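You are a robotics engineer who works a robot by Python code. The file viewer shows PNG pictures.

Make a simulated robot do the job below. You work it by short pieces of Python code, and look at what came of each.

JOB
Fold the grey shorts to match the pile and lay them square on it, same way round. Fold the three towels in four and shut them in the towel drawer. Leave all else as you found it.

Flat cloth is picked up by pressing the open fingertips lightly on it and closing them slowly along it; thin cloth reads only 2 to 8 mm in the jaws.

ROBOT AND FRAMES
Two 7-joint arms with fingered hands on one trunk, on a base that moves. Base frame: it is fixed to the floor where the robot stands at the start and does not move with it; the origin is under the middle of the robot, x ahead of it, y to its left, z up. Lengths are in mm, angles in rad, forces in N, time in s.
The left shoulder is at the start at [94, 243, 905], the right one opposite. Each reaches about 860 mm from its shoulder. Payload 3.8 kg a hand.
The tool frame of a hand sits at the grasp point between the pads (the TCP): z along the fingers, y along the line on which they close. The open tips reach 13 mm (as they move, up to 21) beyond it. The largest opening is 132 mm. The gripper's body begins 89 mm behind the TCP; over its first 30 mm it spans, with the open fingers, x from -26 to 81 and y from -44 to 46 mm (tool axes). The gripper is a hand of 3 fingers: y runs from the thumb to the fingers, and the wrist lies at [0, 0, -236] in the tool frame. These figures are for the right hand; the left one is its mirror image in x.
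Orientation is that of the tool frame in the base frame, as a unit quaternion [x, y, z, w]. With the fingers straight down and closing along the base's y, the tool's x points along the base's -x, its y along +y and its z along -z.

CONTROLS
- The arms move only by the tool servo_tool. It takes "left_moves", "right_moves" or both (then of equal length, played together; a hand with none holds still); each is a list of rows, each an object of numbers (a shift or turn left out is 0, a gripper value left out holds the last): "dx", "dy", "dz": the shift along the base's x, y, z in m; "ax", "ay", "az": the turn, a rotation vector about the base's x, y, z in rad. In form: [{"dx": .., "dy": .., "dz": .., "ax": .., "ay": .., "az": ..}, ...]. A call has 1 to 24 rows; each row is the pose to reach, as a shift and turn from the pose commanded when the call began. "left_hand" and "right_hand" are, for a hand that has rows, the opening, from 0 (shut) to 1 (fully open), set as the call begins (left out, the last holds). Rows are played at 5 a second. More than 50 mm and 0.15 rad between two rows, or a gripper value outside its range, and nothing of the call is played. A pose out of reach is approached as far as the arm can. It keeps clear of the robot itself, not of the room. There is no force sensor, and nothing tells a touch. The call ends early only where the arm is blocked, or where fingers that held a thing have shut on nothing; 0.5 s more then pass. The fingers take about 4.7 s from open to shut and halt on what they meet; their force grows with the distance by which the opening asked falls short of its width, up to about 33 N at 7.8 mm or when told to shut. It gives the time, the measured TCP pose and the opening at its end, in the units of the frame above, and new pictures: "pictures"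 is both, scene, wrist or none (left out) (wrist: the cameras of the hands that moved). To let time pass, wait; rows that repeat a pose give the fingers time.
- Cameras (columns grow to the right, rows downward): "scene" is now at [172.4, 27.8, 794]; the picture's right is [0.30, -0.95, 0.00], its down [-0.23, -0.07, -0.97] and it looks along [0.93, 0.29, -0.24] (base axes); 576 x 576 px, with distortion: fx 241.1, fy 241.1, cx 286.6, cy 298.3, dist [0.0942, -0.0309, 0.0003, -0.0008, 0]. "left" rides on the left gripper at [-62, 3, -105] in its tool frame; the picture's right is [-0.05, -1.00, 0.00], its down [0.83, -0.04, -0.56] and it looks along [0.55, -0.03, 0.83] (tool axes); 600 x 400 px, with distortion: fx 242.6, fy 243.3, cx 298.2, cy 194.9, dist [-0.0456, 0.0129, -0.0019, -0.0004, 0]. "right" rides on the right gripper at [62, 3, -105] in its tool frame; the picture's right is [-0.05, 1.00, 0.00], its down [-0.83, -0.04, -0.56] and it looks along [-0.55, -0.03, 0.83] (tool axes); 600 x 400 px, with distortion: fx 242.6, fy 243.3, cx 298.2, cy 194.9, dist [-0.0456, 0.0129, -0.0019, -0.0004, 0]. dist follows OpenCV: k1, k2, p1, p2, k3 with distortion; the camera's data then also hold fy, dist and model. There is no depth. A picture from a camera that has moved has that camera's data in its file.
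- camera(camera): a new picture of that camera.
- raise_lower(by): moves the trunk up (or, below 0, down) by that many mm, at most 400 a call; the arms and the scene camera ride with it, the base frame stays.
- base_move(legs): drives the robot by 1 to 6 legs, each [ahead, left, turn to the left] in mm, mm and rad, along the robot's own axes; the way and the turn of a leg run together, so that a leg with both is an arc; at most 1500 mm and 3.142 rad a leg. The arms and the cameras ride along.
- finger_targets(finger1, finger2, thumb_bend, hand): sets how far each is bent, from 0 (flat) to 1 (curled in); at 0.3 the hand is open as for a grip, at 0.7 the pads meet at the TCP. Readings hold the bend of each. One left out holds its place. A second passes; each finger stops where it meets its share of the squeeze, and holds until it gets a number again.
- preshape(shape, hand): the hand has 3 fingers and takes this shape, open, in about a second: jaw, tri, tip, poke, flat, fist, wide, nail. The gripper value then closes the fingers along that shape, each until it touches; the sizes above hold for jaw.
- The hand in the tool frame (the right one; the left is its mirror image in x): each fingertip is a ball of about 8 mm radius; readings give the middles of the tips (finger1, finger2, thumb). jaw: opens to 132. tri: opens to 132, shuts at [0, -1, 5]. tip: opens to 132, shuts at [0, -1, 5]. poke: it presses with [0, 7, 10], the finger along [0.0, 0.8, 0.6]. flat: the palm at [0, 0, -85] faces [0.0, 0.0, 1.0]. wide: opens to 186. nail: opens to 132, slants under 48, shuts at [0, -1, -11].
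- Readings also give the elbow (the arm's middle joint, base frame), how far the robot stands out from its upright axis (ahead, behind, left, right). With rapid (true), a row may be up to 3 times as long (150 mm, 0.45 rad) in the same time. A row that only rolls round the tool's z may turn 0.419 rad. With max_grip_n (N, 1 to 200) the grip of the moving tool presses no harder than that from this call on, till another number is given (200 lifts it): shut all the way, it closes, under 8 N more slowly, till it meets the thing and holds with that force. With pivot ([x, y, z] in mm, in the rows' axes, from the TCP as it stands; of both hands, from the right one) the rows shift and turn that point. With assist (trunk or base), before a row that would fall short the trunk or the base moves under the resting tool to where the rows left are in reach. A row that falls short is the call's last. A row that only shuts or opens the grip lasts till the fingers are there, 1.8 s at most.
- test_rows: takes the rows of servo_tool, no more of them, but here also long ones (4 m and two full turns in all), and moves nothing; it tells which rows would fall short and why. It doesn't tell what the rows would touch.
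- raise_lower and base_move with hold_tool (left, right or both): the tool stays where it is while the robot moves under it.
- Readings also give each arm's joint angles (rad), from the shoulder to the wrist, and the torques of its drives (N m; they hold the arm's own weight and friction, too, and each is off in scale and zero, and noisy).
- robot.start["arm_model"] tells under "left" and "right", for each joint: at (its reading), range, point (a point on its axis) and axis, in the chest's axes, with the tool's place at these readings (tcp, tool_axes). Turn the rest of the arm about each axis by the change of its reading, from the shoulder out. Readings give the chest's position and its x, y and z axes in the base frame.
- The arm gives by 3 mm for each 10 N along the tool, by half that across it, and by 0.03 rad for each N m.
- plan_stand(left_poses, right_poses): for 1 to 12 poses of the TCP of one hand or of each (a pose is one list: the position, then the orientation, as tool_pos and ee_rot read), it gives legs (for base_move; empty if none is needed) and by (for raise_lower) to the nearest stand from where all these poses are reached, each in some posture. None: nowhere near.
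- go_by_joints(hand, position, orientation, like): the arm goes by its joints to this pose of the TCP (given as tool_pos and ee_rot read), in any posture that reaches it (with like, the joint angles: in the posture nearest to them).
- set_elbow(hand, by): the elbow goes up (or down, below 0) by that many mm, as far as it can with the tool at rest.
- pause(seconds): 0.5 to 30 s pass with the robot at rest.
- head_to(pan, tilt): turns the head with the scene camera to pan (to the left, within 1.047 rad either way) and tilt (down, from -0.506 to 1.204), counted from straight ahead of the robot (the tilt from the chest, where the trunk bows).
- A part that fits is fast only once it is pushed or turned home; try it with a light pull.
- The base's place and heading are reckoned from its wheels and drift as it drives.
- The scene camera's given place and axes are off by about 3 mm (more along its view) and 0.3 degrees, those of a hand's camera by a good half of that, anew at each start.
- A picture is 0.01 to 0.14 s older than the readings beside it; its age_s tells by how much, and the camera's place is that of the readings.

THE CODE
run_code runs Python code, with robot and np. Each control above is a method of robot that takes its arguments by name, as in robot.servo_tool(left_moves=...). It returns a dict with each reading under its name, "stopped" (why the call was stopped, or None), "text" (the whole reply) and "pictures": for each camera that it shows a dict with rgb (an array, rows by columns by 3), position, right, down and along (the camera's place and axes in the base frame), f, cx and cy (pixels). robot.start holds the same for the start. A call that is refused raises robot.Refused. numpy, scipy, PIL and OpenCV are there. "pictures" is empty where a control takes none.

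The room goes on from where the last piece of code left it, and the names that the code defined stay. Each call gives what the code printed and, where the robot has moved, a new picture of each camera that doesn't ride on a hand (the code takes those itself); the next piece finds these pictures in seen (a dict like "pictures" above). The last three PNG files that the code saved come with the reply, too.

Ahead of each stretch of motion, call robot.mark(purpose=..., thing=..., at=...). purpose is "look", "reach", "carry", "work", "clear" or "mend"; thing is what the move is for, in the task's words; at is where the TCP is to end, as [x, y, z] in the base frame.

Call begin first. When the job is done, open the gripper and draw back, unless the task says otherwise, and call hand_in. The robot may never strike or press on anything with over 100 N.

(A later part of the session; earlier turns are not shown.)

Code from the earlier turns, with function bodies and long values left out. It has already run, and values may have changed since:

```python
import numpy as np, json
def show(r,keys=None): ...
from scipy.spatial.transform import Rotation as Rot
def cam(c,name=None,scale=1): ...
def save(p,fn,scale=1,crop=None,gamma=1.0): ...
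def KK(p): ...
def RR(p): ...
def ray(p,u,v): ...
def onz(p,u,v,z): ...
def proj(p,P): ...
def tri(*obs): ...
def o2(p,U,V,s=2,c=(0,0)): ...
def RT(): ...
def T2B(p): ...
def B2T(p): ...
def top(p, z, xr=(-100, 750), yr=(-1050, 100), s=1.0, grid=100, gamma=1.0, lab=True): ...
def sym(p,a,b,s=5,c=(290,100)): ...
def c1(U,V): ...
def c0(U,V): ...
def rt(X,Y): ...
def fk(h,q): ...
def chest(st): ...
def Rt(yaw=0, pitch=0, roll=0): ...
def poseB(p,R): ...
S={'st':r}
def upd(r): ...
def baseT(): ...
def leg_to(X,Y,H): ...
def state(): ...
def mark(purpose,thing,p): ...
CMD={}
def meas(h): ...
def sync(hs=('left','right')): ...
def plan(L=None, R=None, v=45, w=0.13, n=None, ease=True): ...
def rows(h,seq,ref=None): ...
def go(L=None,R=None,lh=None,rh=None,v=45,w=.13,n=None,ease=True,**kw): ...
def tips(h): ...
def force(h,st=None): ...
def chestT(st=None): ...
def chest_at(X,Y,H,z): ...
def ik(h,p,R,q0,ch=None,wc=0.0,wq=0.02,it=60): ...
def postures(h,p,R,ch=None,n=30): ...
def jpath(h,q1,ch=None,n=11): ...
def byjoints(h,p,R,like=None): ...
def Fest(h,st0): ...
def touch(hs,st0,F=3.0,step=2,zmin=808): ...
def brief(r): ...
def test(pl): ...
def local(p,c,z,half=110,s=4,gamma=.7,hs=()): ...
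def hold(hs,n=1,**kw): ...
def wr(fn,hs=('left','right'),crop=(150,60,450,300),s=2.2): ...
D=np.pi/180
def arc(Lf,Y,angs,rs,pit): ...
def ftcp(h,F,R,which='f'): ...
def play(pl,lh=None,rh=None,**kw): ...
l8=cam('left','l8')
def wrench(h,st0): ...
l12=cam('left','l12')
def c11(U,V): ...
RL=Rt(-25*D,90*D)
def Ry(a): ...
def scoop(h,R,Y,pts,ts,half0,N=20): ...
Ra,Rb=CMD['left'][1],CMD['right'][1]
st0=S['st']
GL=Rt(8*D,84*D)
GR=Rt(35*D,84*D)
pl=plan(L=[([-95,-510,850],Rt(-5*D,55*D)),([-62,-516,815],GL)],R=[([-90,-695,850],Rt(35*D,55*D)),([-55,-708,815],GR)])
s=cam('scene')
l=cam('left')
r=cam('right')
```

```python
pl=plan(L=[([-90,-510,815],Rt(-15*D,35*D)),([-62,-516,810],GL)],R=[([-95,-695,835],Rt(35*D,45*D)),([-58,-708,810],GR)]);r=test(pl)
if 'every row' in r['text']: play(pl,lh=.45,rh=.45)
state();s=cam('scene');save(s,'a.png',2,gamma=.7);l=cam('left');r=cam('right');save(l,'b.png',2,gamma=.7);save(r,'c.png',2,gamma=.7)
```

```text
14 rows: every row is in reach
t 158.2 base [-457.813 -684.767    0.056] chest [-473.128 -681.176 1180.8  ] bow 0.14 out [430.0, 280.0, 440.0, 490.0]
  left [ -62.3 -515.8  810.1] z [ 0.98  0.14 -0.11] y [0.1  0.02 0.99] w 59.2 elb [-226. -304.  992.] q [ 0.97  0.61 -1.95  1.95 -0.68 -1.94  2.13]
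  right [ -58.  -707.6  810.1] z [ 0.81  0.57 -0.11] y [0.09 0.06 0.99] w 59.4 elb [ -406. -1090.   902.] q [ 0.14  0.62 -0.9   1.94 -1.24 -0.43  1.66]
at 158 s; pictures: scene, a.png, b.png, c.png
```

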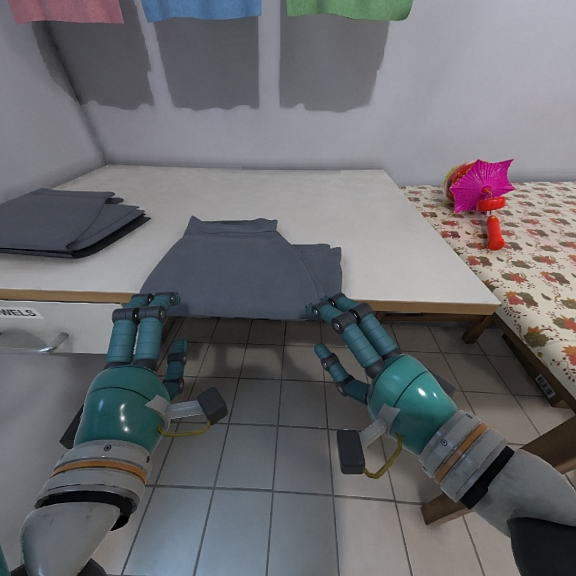

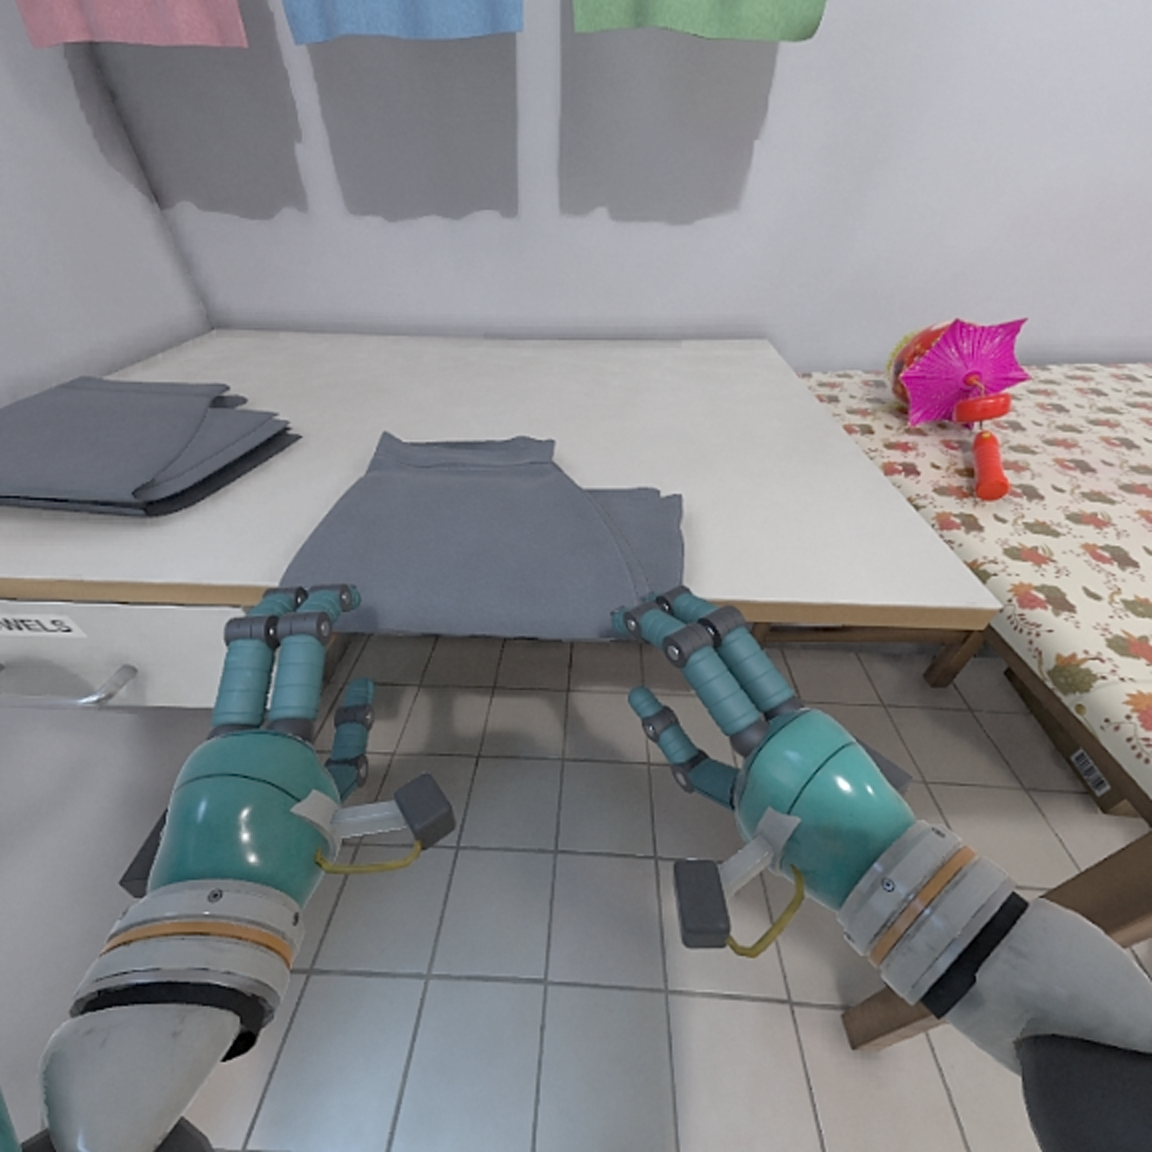

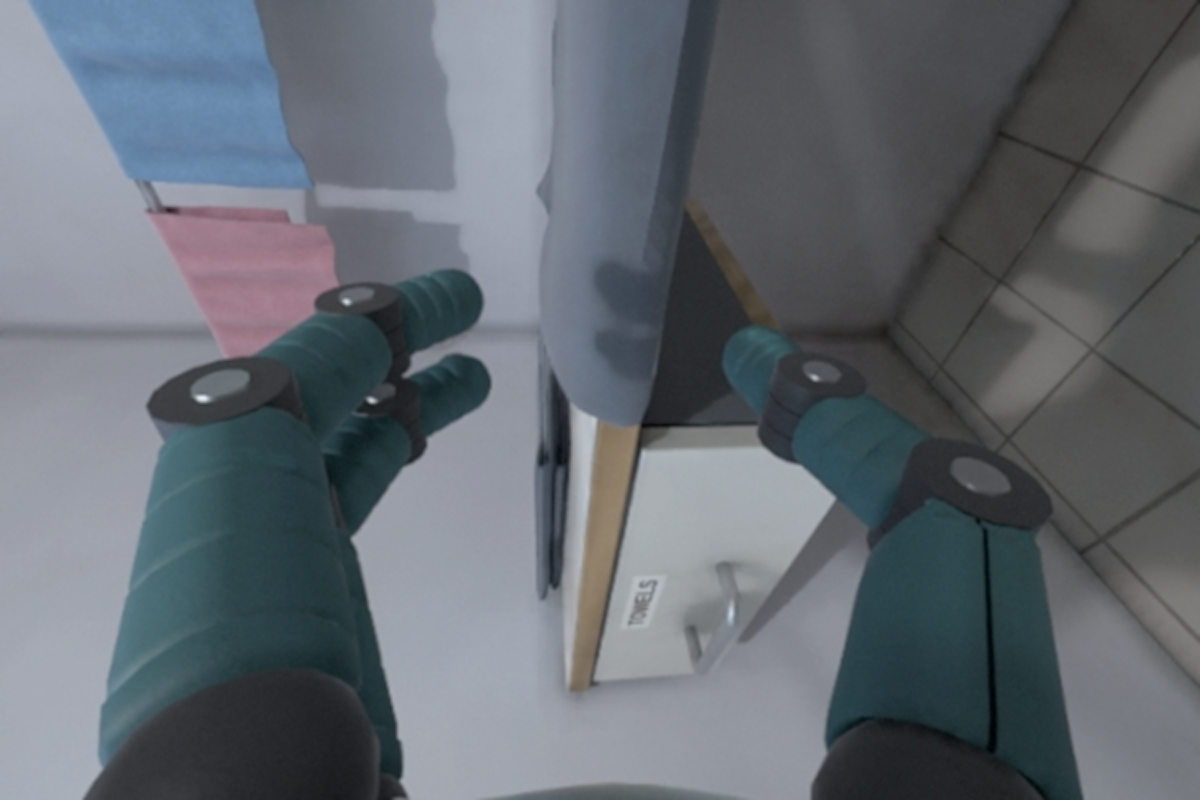

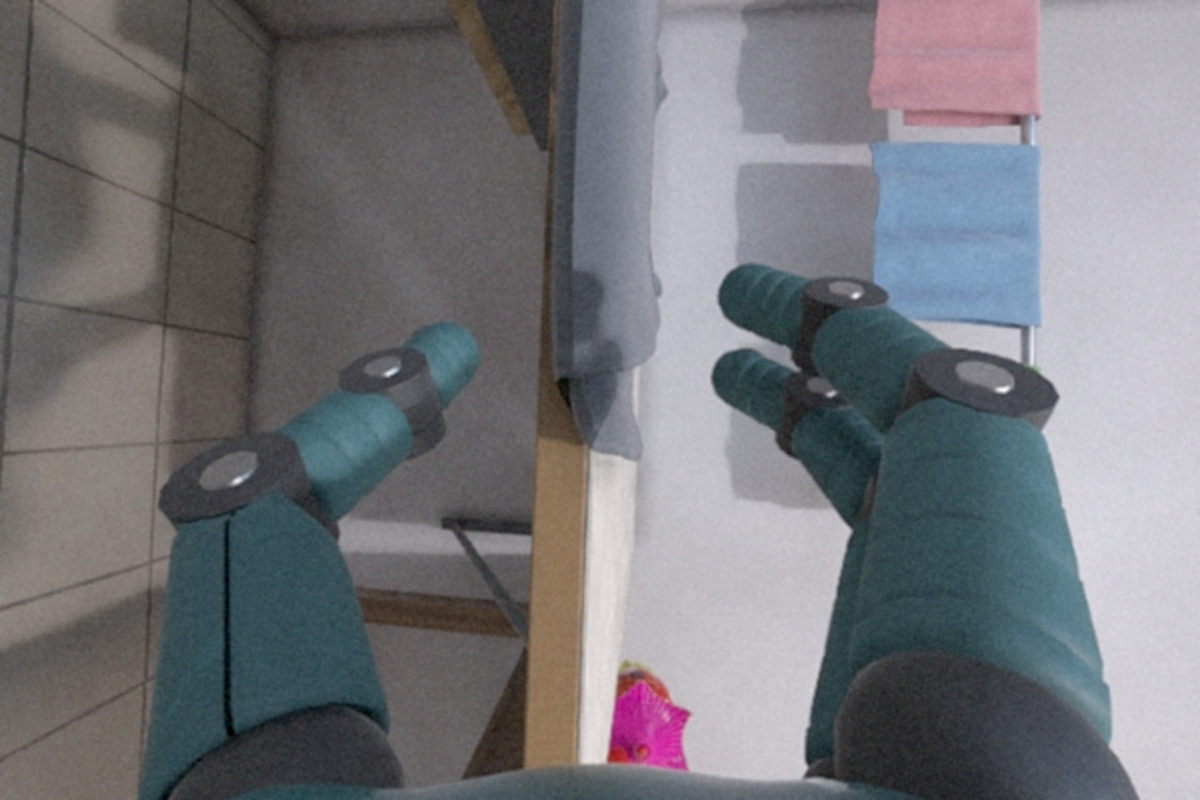

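```python
print([B2T(onz(*o2(s,*uv),800)).round() for uv in [(100,579),(800,603),(1003,609)]],B2T(onz(*o2(l,566,688),800)).round(), B2T(onz(*o2(l,597,425),800)).round())
sync()
go(L=[([-6,-508,809],GL)],R=[([-6,-668,809],GR)],v=18)
mark('carry','folded grey shorts',[125,-245,852])
hold(['left','right'],lh=0,rh=0,max_grip_n=28)
if max(S['st'][h+'_grip_width'] for h in CMD)>14: hold(['left','right'],n=2)
print([S['st'][h+'_grip_width'] for h in CMD]);wr('a.png',crop=(130,20,470,300),s=2)
pl=plan(L=[([5,-508,870],None)],R=[([5,-668,870],None)],v=20);test(pl);play(pl)
print([S['st'][h+'_grip_width'] for h in CMD]);wr('b.png',crop=(130,20,470,300),s=2);state()
```

```text
[array([  15., -295.,  800.]), array([  15., -825.,  800.]), array([  16., -964.,  800.])] [ 18.   9. 800.] [ -13. -443.  800.]
[0.0, 0.8]
5 rows: every row is in reach
[0.0, 0.8]
t 164.5 base [-457.846 -684.672    0.056] chest [-473.634 -681.245 1181.4  ] bow 0.14 out [490.0, 280.0, 470.0, 470.0]
  left [   4.9 -508.3  869.4] z [ 0.98  0.14 -0.11] y [0.11 0.01 0.99] w 0.0 elb [-221. -273. 1026.] q [ 1.01  0.74 -1.72  2.03 -0.61 -1.76  1.98]
  right [   5.  -668.   869.1] z [ 0.82  0.57 -0.11] y [0.09 0.06 0.99] w 0.8 elb [ -315. -1072.   917.] q [ 0.42  0.62 -0.97  1.96 -0.79 -0.58  1.39]
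at 165 s; pictures: scene, a.png, b.png
```

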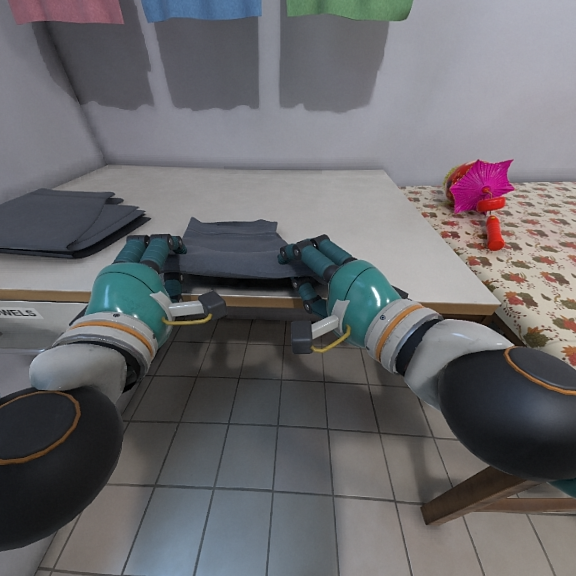

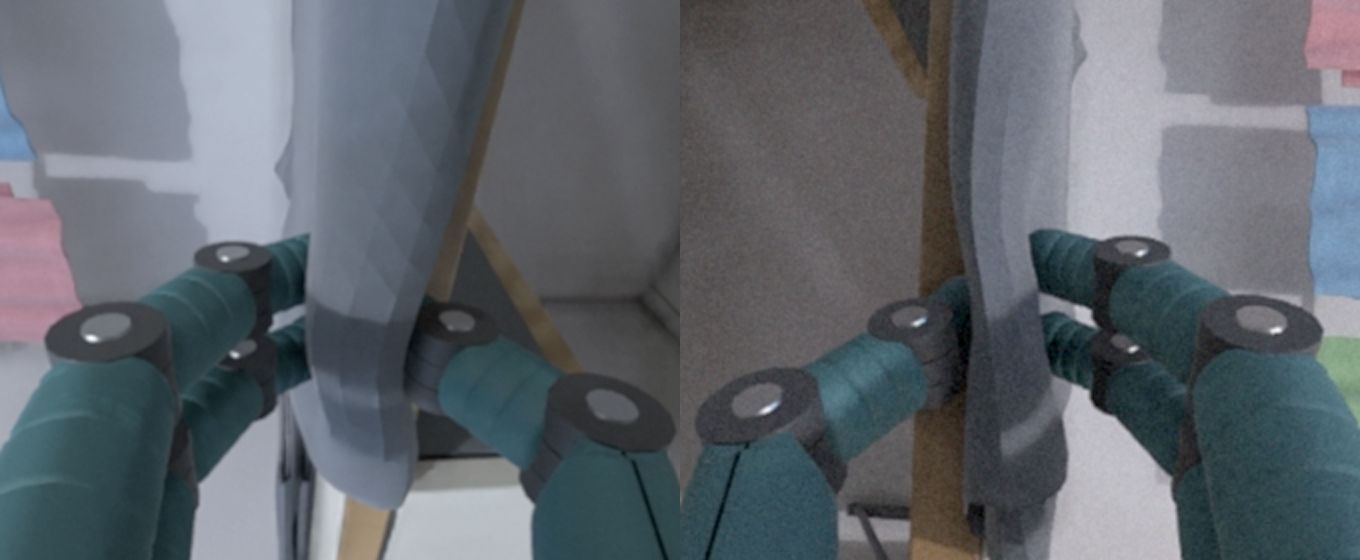

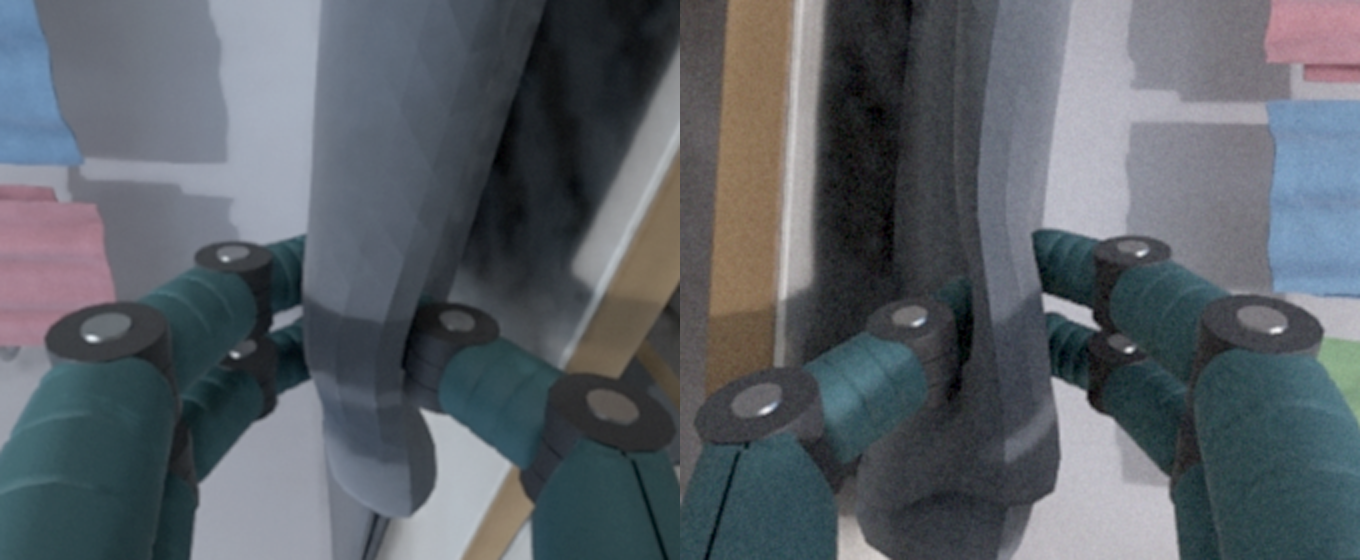

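```python
pl=plan(L=[([90,-505,990],None),([165,-490,1115],None),([225,-350,1140],None)],R=[([90,-665,990],None),([165,-650,1115],None),([225,-510,1140],None)],v=32);r=test(pl)
if 'every row' in r['text'] and play(pl):
    state()
    upd(robot.base_move(legs=[leg_to(-335,-590,0.48)],hold_tool='both'));sync();state()
    upd(robot.head_to(pan=0.12,tilt=0.5))
s=cam('scene','s14');save(s,'a.png',2,gamma=.7);l=cam('left');r=cam('right');save(l,'b.png',2,gamma=.7);save(r,'c.png',2,gamma=.7)
```

```text
15 rows: every row is in reach
t 168.0 base [-457.908 -684.8      0.056] chest [-473.79  -681.405 1181.5  ] bow 0.14 out [720.0, 280.0, 550.0, 320.0]
  left [ 225.6 -351.  1139.1] z [ 0.99  0.13 -0.11] y [0.11 0.01 0.99] w 0.0 elb [-235. -196. 1214.] q [ 1.45  1.22 -1.34  1.76  0.05 -0.92  1.7 ]
  right [ 224.3 -508.7 1140.7] z [ 0.82  0.57 -0.11] y [0.09 0.06 0.99] w 0.8 elb [-102. -908. 1130.] q [ 1.46  0.39 -1.03  1.31  0.12 -0.65  1.17]
t 172.3 base [-337.388 -589.044    0.469] chest [-351.153 -593.911 1180.9  ] bow 0.14 out [630.0, 280.0, 380.0, 570.0]
  left [ 224.9 -357.  1139.3] z [ 0.99  0.13 -0.11] y [0.11 0.01 0.99] w 0.0 elb [-181. -145. 1197.] q [ 1.61  0.69 -1.36  1.88  0.05 -1.18  1.64]
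  right [ 223.2 -516.6 1139.5] z [ 0.82  0.56 -0.1 ] y [0.08 0.06 1.  ] w 0.8 elb [  70. -943. 1123.] q [ 0.95  1.2  -0.76  2.41  0.04 -1.23  1.38]
at 174 s; pictures: scene, a.png, b.png, c.png
```

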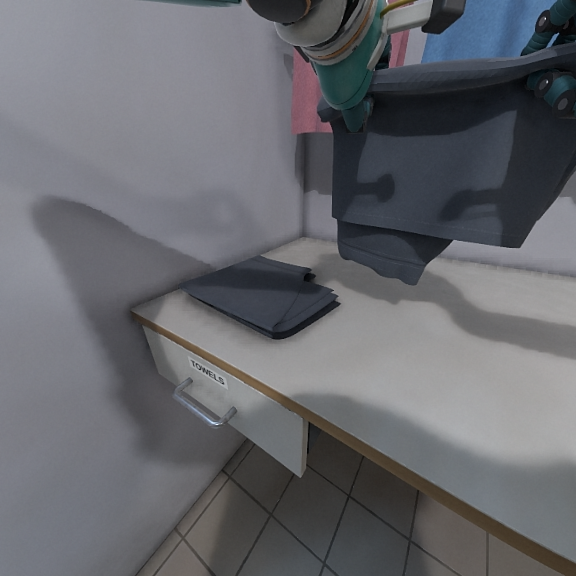

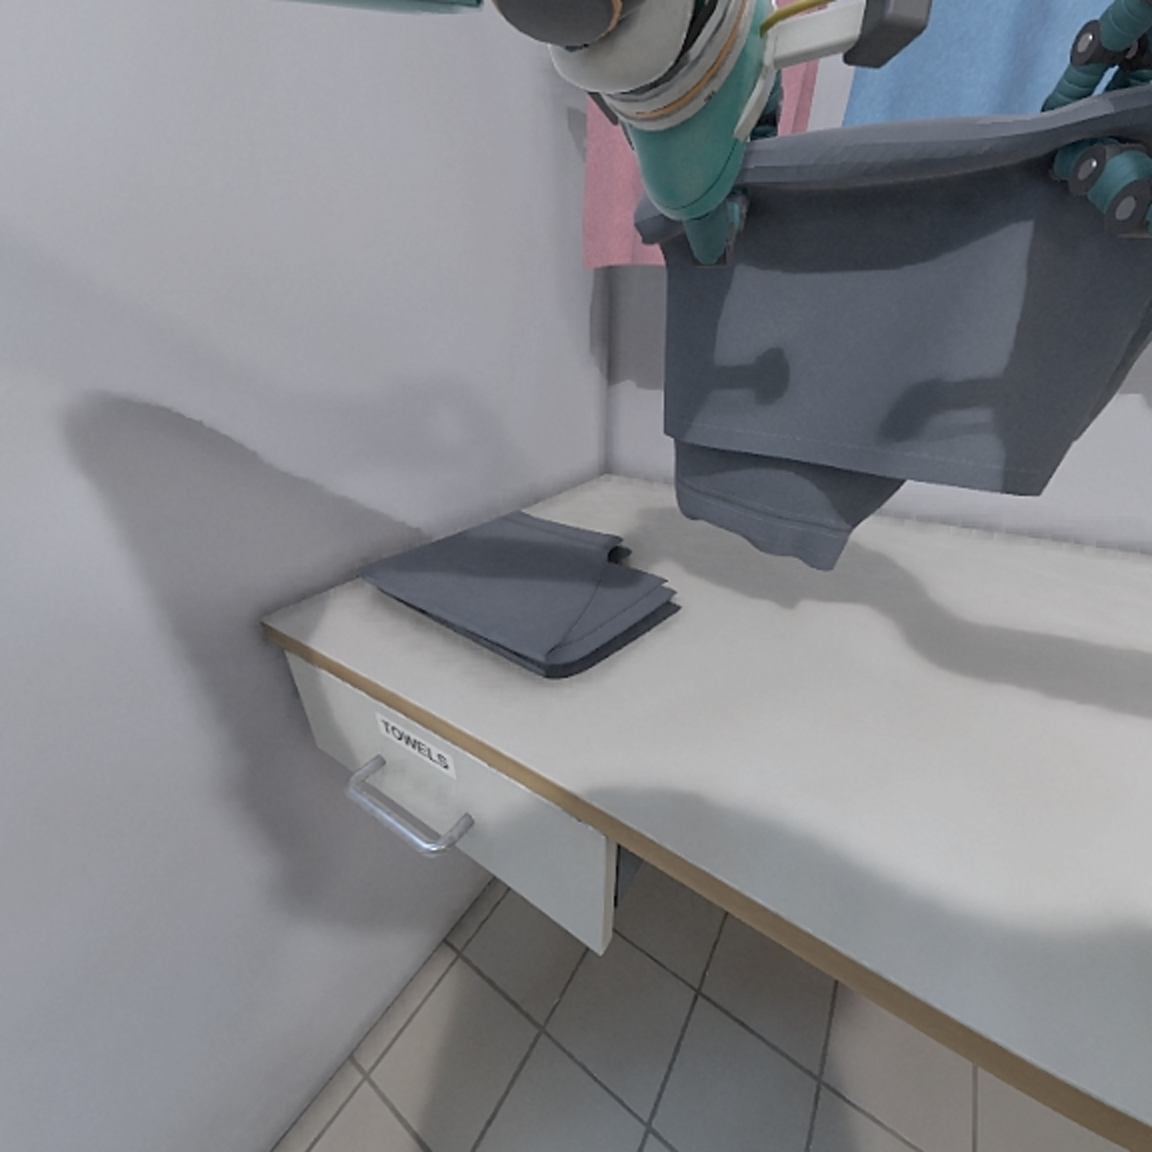

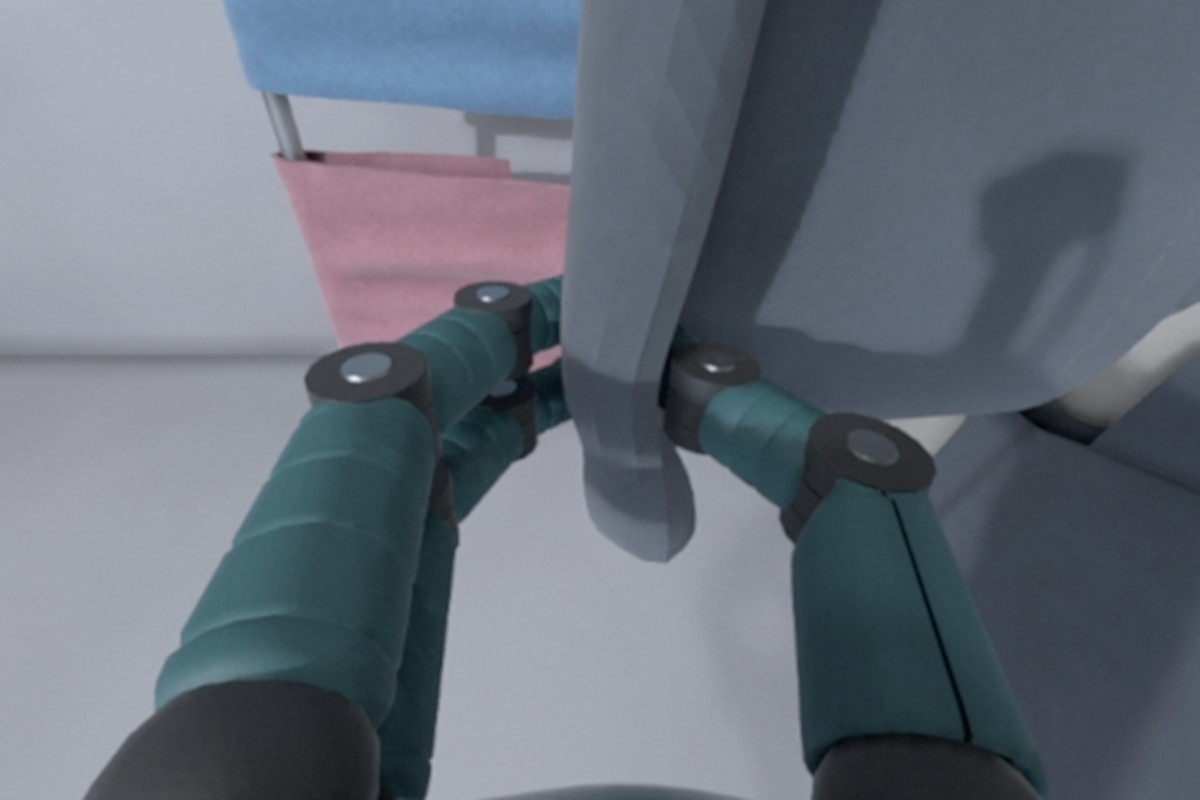

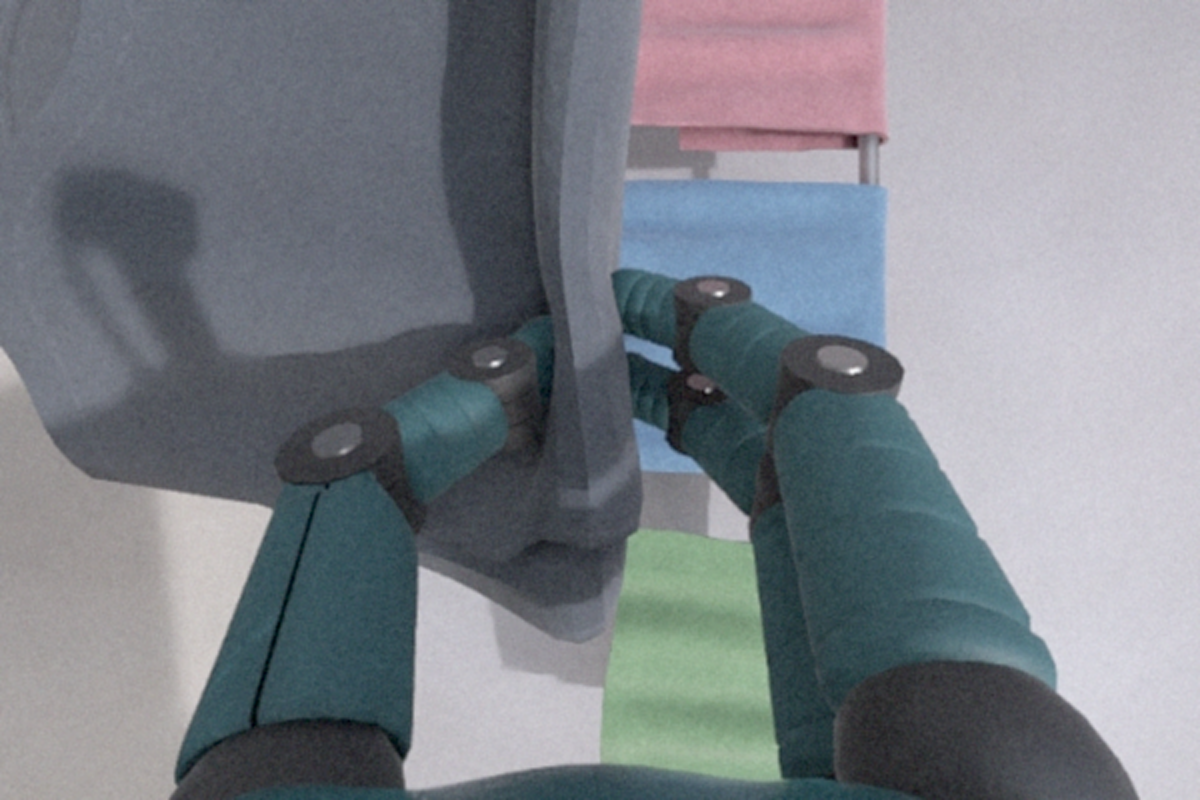

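```python
s14=s
for n,uv,z in(('foldL',(358,573),826),('foldR',(548,658),828),('waistL',(520,513),835),('waistR',(622,540),836),('hem1',(668,581),826),('hem3',(682,607),803),('tFL',(260,622),800),('tBL',(607,474),800),('edge',(1151,1120),800),('edge2',(620,826),800)): print(n,B2T(onz(*o2(s,*uv),z)).round())
print(B2T(tri(o2(s,358,573),o2(l8,516,715),o2(l12,514,718))[0]),B2T(tri(o2(s,260,622),o2(l8,597,718),o2(l12,595,722))[0]))
print('tips',proj(s,T2B(tips('right')))*2+.5,proj(s,T2B(tips('left')))*2+.5)
save(top(s,830,xr=(-20,420),yr=(-400,60),s=2,grid=50,gamma=.6),'a.png')
```

```text
foldL [113. -13. 826.]
foldR [  96. -288.  828.]
waistL [355. -48. 835.]
waistR [ 343. -223.  836.]
hem1 [ 288. -312.  826.]
hem3 [ 281. -333.  803.]
tFL [ 19.  18. 800.]
tBL [734.  24. 800.]
edge [  16. -630.  800.]
edge2 [  13. -403.  800.]
[101.182 -34.13  839.65 ] [ 13.742   2.393 811.683]
tips [[1064.708  112.011]
 [1113.072  118.254]
 [1076.043  168.665]] [[770.569 167.182]
 [730.525 173.716]
 [742.267 213.259]]
at 174 s; pictures: a.png
```

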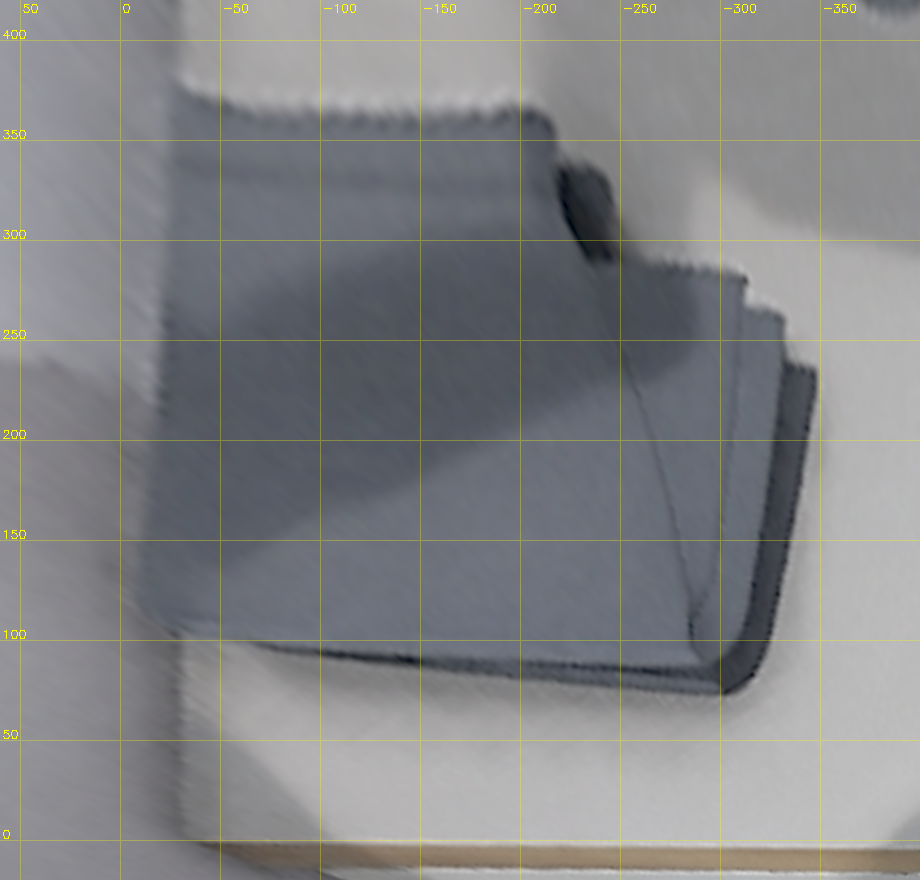

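```python
Rq=Rot.from_euler('z',-4.5*D).as_matrix()
def pk(x,z,pit,dy=0):
    pL=np.array([130,-87+dy,z])+Rq@[x-130,0,0]; return (pL,Rq@Ry(pit*D)@GL),(pL+Rq@[0,-160,0],Rq@Ry(pit*D)@GR)
W=[pk(290,1135,0,-60),pk(298,1100,3,-3),pk(248,1030,12),pk(188,950,24)]
pl=plan(L=[w[0] for w in W],R=[w[1] for w in W],v=30);r=test(pl)
if 'every row' in r['text']: play(pl)
state();s=cam('scene');save(s,'a.png',3,gamma=.7,crop=(110,130,440,380))
```

```text
17 rows: every row is in reach
t 177.5 base [-337.293 -589.011    0.469] chest [-351.    -593.435 1180.8  ] bow 0.14 out [720.0, 280.0, 510.0, 320.0]
  left [187.5 -91.  950. ] z [ 0.87  0.07 -0.49] y [ 0.5  -0.02  0.87] w 0.0 elb [-278.  -72. 1209.] q [ 1.56  1.06 -1.77  1.51  0.23 -0.3   1.58]
  right [ 175.3 -250.5  950. ] z [ 0.74  0.51 -0.43] y [0.49 0.03 0.87] w 0.8 elb [  38. -666. 1015.] q [ 1.12  0.26 -1.01  1.55 -0.07 -1.3   1.49]
at 178 s; pictures: scene, a.png
```

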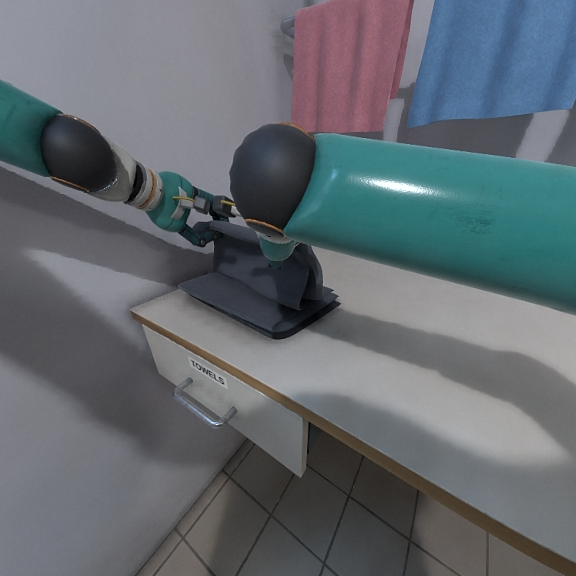

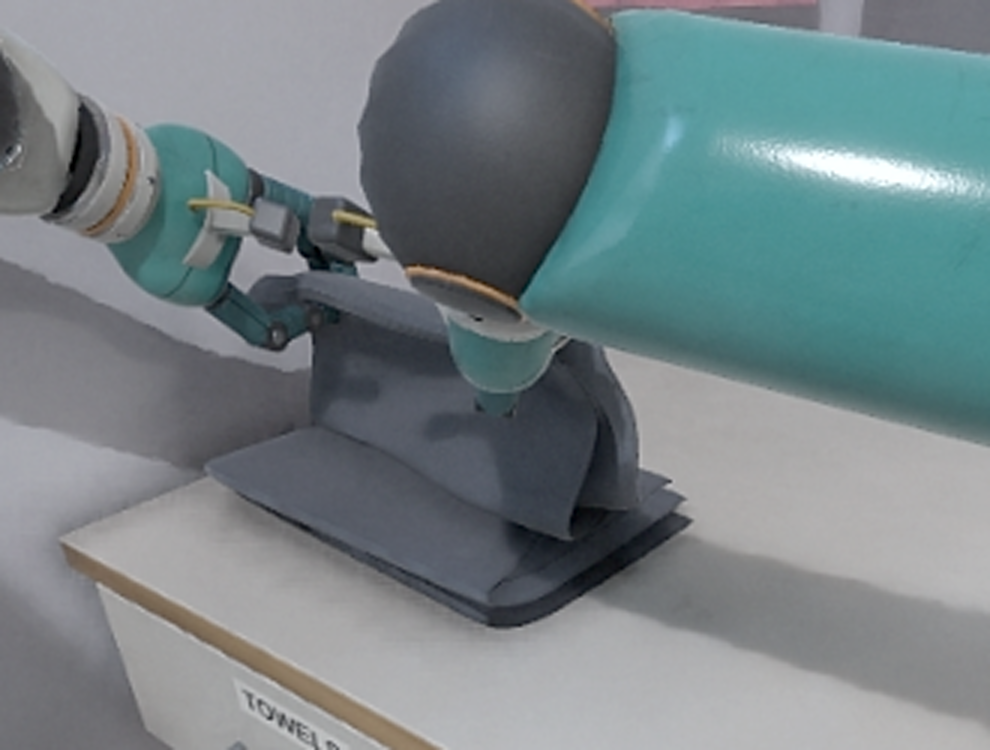

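```python
save(s,'a.png',9,gamma=.55,crop=(200,220,350,340));l=cam('left');r=cam('right');save(l,'b.png',2,gamma=.6);save(r,'c.png',2,gamma=.6)
for w in (pk(130,862,32),pk(85,870,32)):
    print([ (o[2][3].round()) for o in [ik('left',*w[0],np.array(S['st']['left_joint angles'])+d) for d in ([0]*7,[-.3,0,.3,0,0,0,0],[-.6,0,.6,0,0,0,0],[.3,0,-.3,0,0,0,0])]])
```

```text
[array([-293.,  -65., 1185.]), array([-300.,  -62., 1175.]), array([-307.,  -60., 1163.]), array([-286.,  -67., 1194.])]
[array([-335.,  -50., 1194.]), array([-343.,  -48., 1182.]), array([-351.,  -47., 1169.]), array([-327.,  -53., 1205.])]
at 178 s; pictures: a.png, b.png, c.png
```

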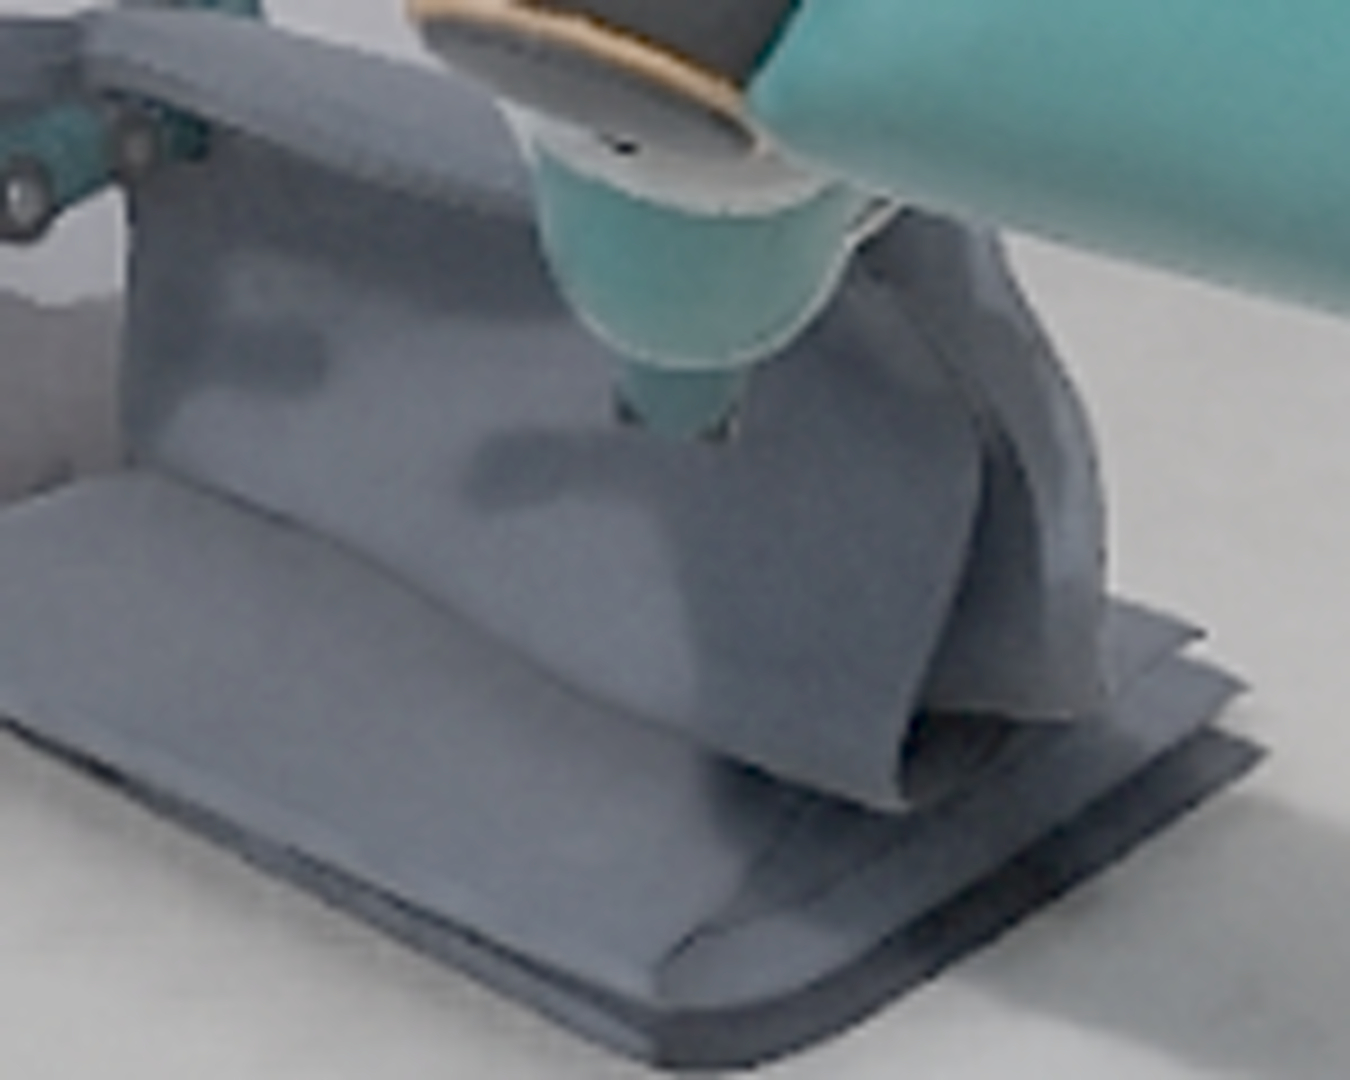

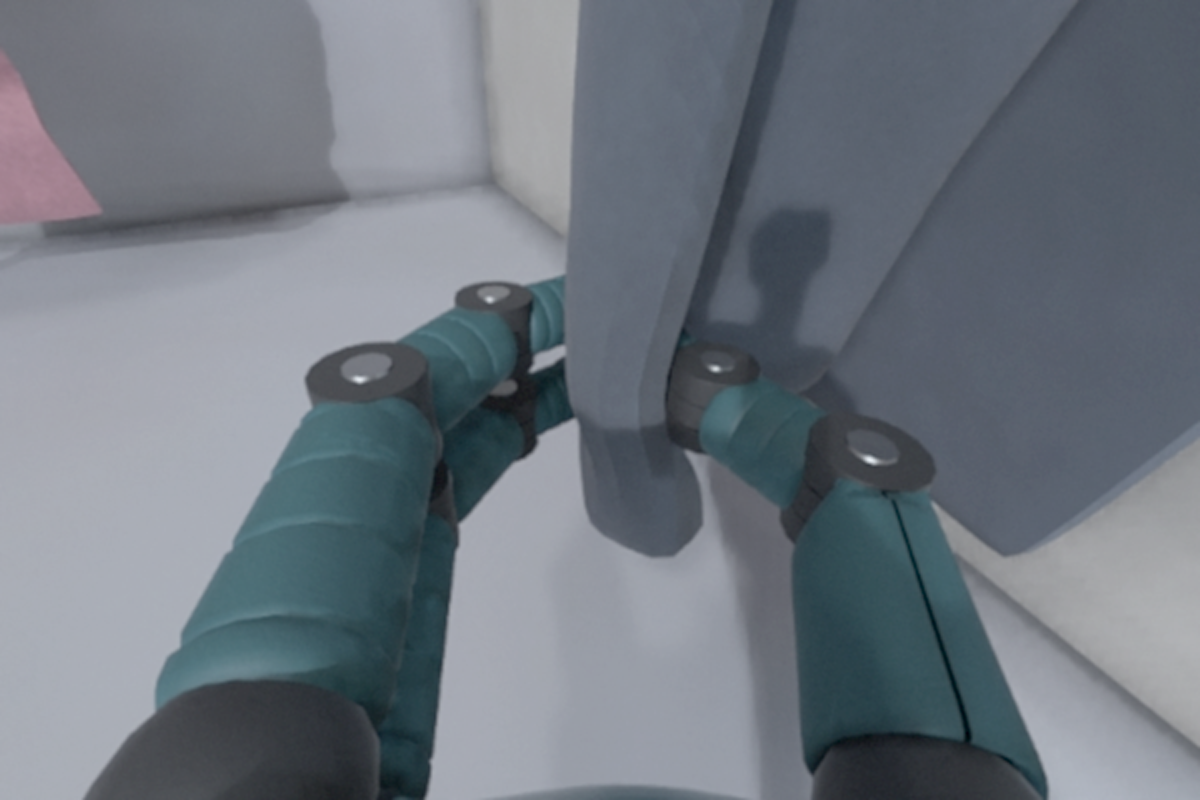

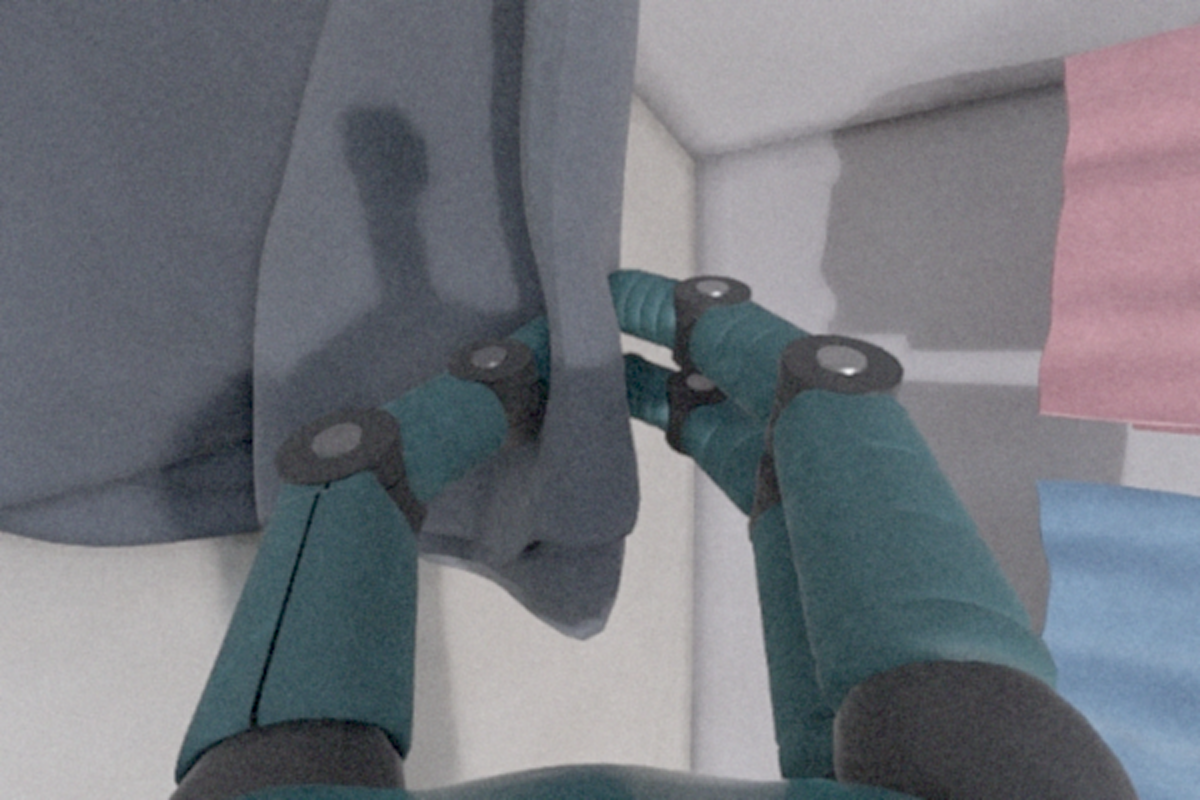

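```python
mark('mend','folded grey shorts',[332,-103,1120])
W=[pk(240,1035,12),pk(290,1112,3),pk(332,1122,0)]
pl=plan(L=[w[0] for w in W],R=[w[1] for w in W],v=32);r=test(pl)
if 'every row' in r['text']:
    play(pl);state()
    e=S['st']['left_elbow'][2]
    upd(robot.set_elbow(hand='left',by=-140));state()
s=cam('scene');save(s,'a.png',3,gamma=.7,crop=(110,90,440,380))
```

```text
9 rows: every row is in reach
t 179.9 base [-337.388 -589.044    0.469] chest [-351.222 -593.405 1180.9  ] bow 0.14 out [840.0, 280.0, 420.0, 340.0]
  left [ 330.9 -103.4 1121.8] z [ 0.99  0.06 -0.11] y [0.11 0.01 0.99] w 0.0 elb [-201. -125. 1179.] q [ 1.52  0.76 -1.33  1.    0.02 -0.14  1.6 ]
  right [ 319.  -261.7 1123.1] z [ 0.86  0.5  -0.1 ] y [0.09 0.06 0.99] w 1.1 elb [  85. -675. 1106.] q [ 1.37  0.43 -0.96  1.35 -0.12 -1.06  1.31]
t 182.6 base [-337.293 -589.011    0.469] chest [-351.091 -593.783 1180.9  ] bow 0.14 out [840.0, 280.0, 330.0, 340.0]
  left [ 331.2 -103.8 1121.1] z [ 0.99  0.06 -0.11] y [0.11 0.01 0.99] w 0.0 elb [-173. -207. 1053.] q [ 1.18  0.29  0.    0.97  0.75 -0.57 -0.4 ]
  right [ 318.8 -261.  1123.4] z [ 0.86  0.51 -0.1 ] y [0.09 0.05 0.99] w 1.1 elb [  87. -676. 1110.] q [ 1.38  0.44 -0.98  1.35 -0.11 -1.06  1.33]
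at 183 s; pictures: scene, a.png
```

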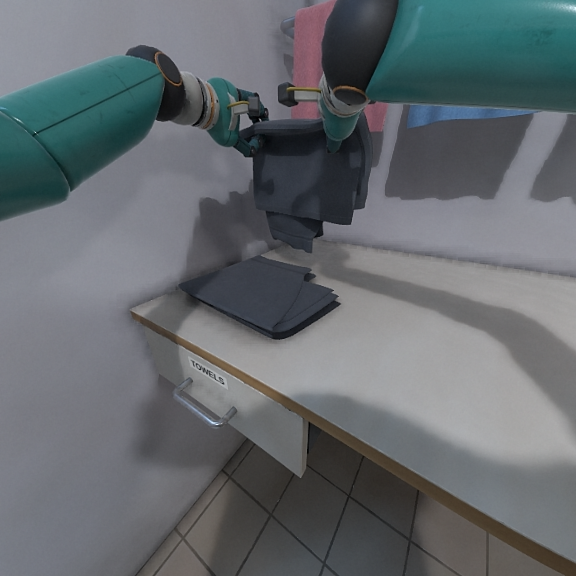

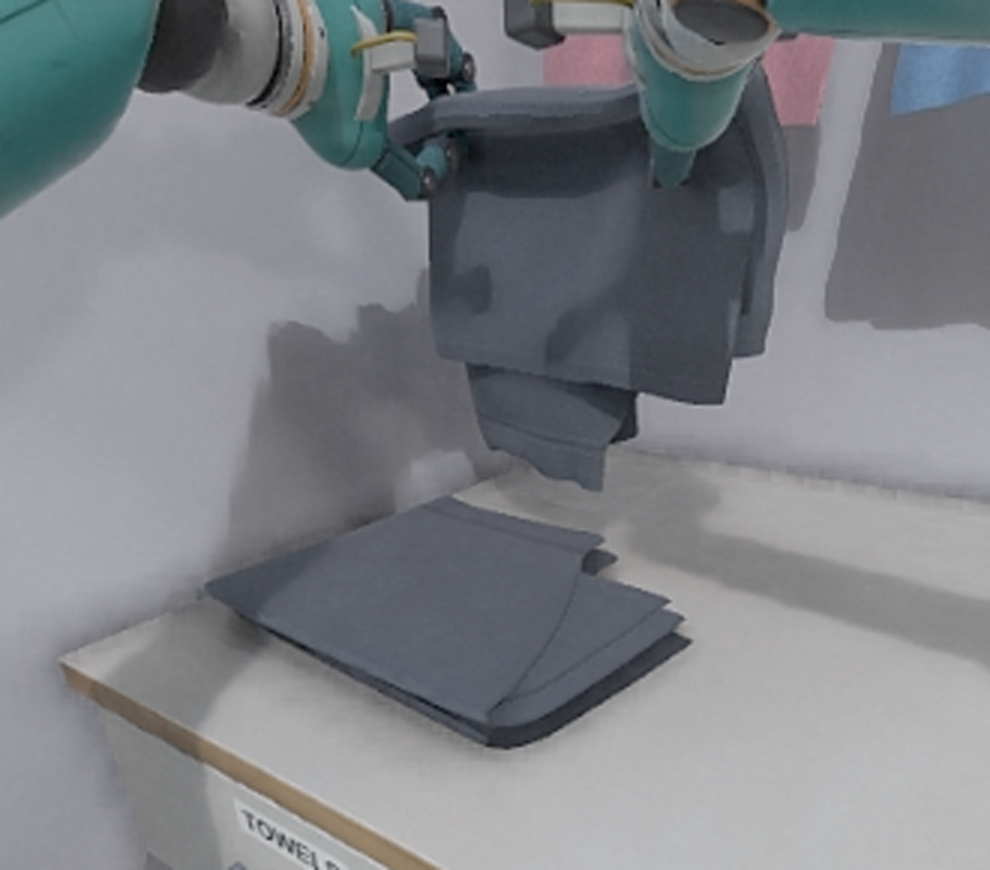

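```python
mark('carry','folded grey shorts',[118,-246,862])
W=[pk(322,1055,6),pk(283,983,15),pk(212,918,26),pk(160,882,31)]
pl=plan(L=[w[0] for w in W],R=[w[1] for w in W],v=26);r=test(pl)
if 'every row' in r['text']: play(pl)
state();s=cam('scene');save(s,'a.png',7,gamma=.55,crop=(160,210,360,350));l=cam('left');r=cam('right');save(l,'b.png',2,gamma=.6);save(r,'c.png',2,gamma=.6)
```

```text
13 rows: every row is in reach
t 186.2 base [-337.388 -589.044    0.469] chest [-351.251 -593.627 1180.8  ] bow 0.14 out [700.0, 280.0, 410.0, 310.0]
  left [159.2 -89.1 882.4] z [ 0.8   0.08 -0.6 ] y [ 0.6  -0.03  0.8 ] w 0.0 elb [-306. -186.  939.] q [ 0.67  0.41 -0.08  1.47  0.6  -1.02 -0.24]
  right [ 147.3 -247.6  882.9] z [ 0.69  0.52 -0.51] y [0.58 0.02 0.81] w 1.1 elb [  16. -667.  986.] q [ 1.03  0.2  -1.04  1.48 -0.09 -1.24  1.57]
at 186 s; pictures: scene, a.png, b.png, c.png
```

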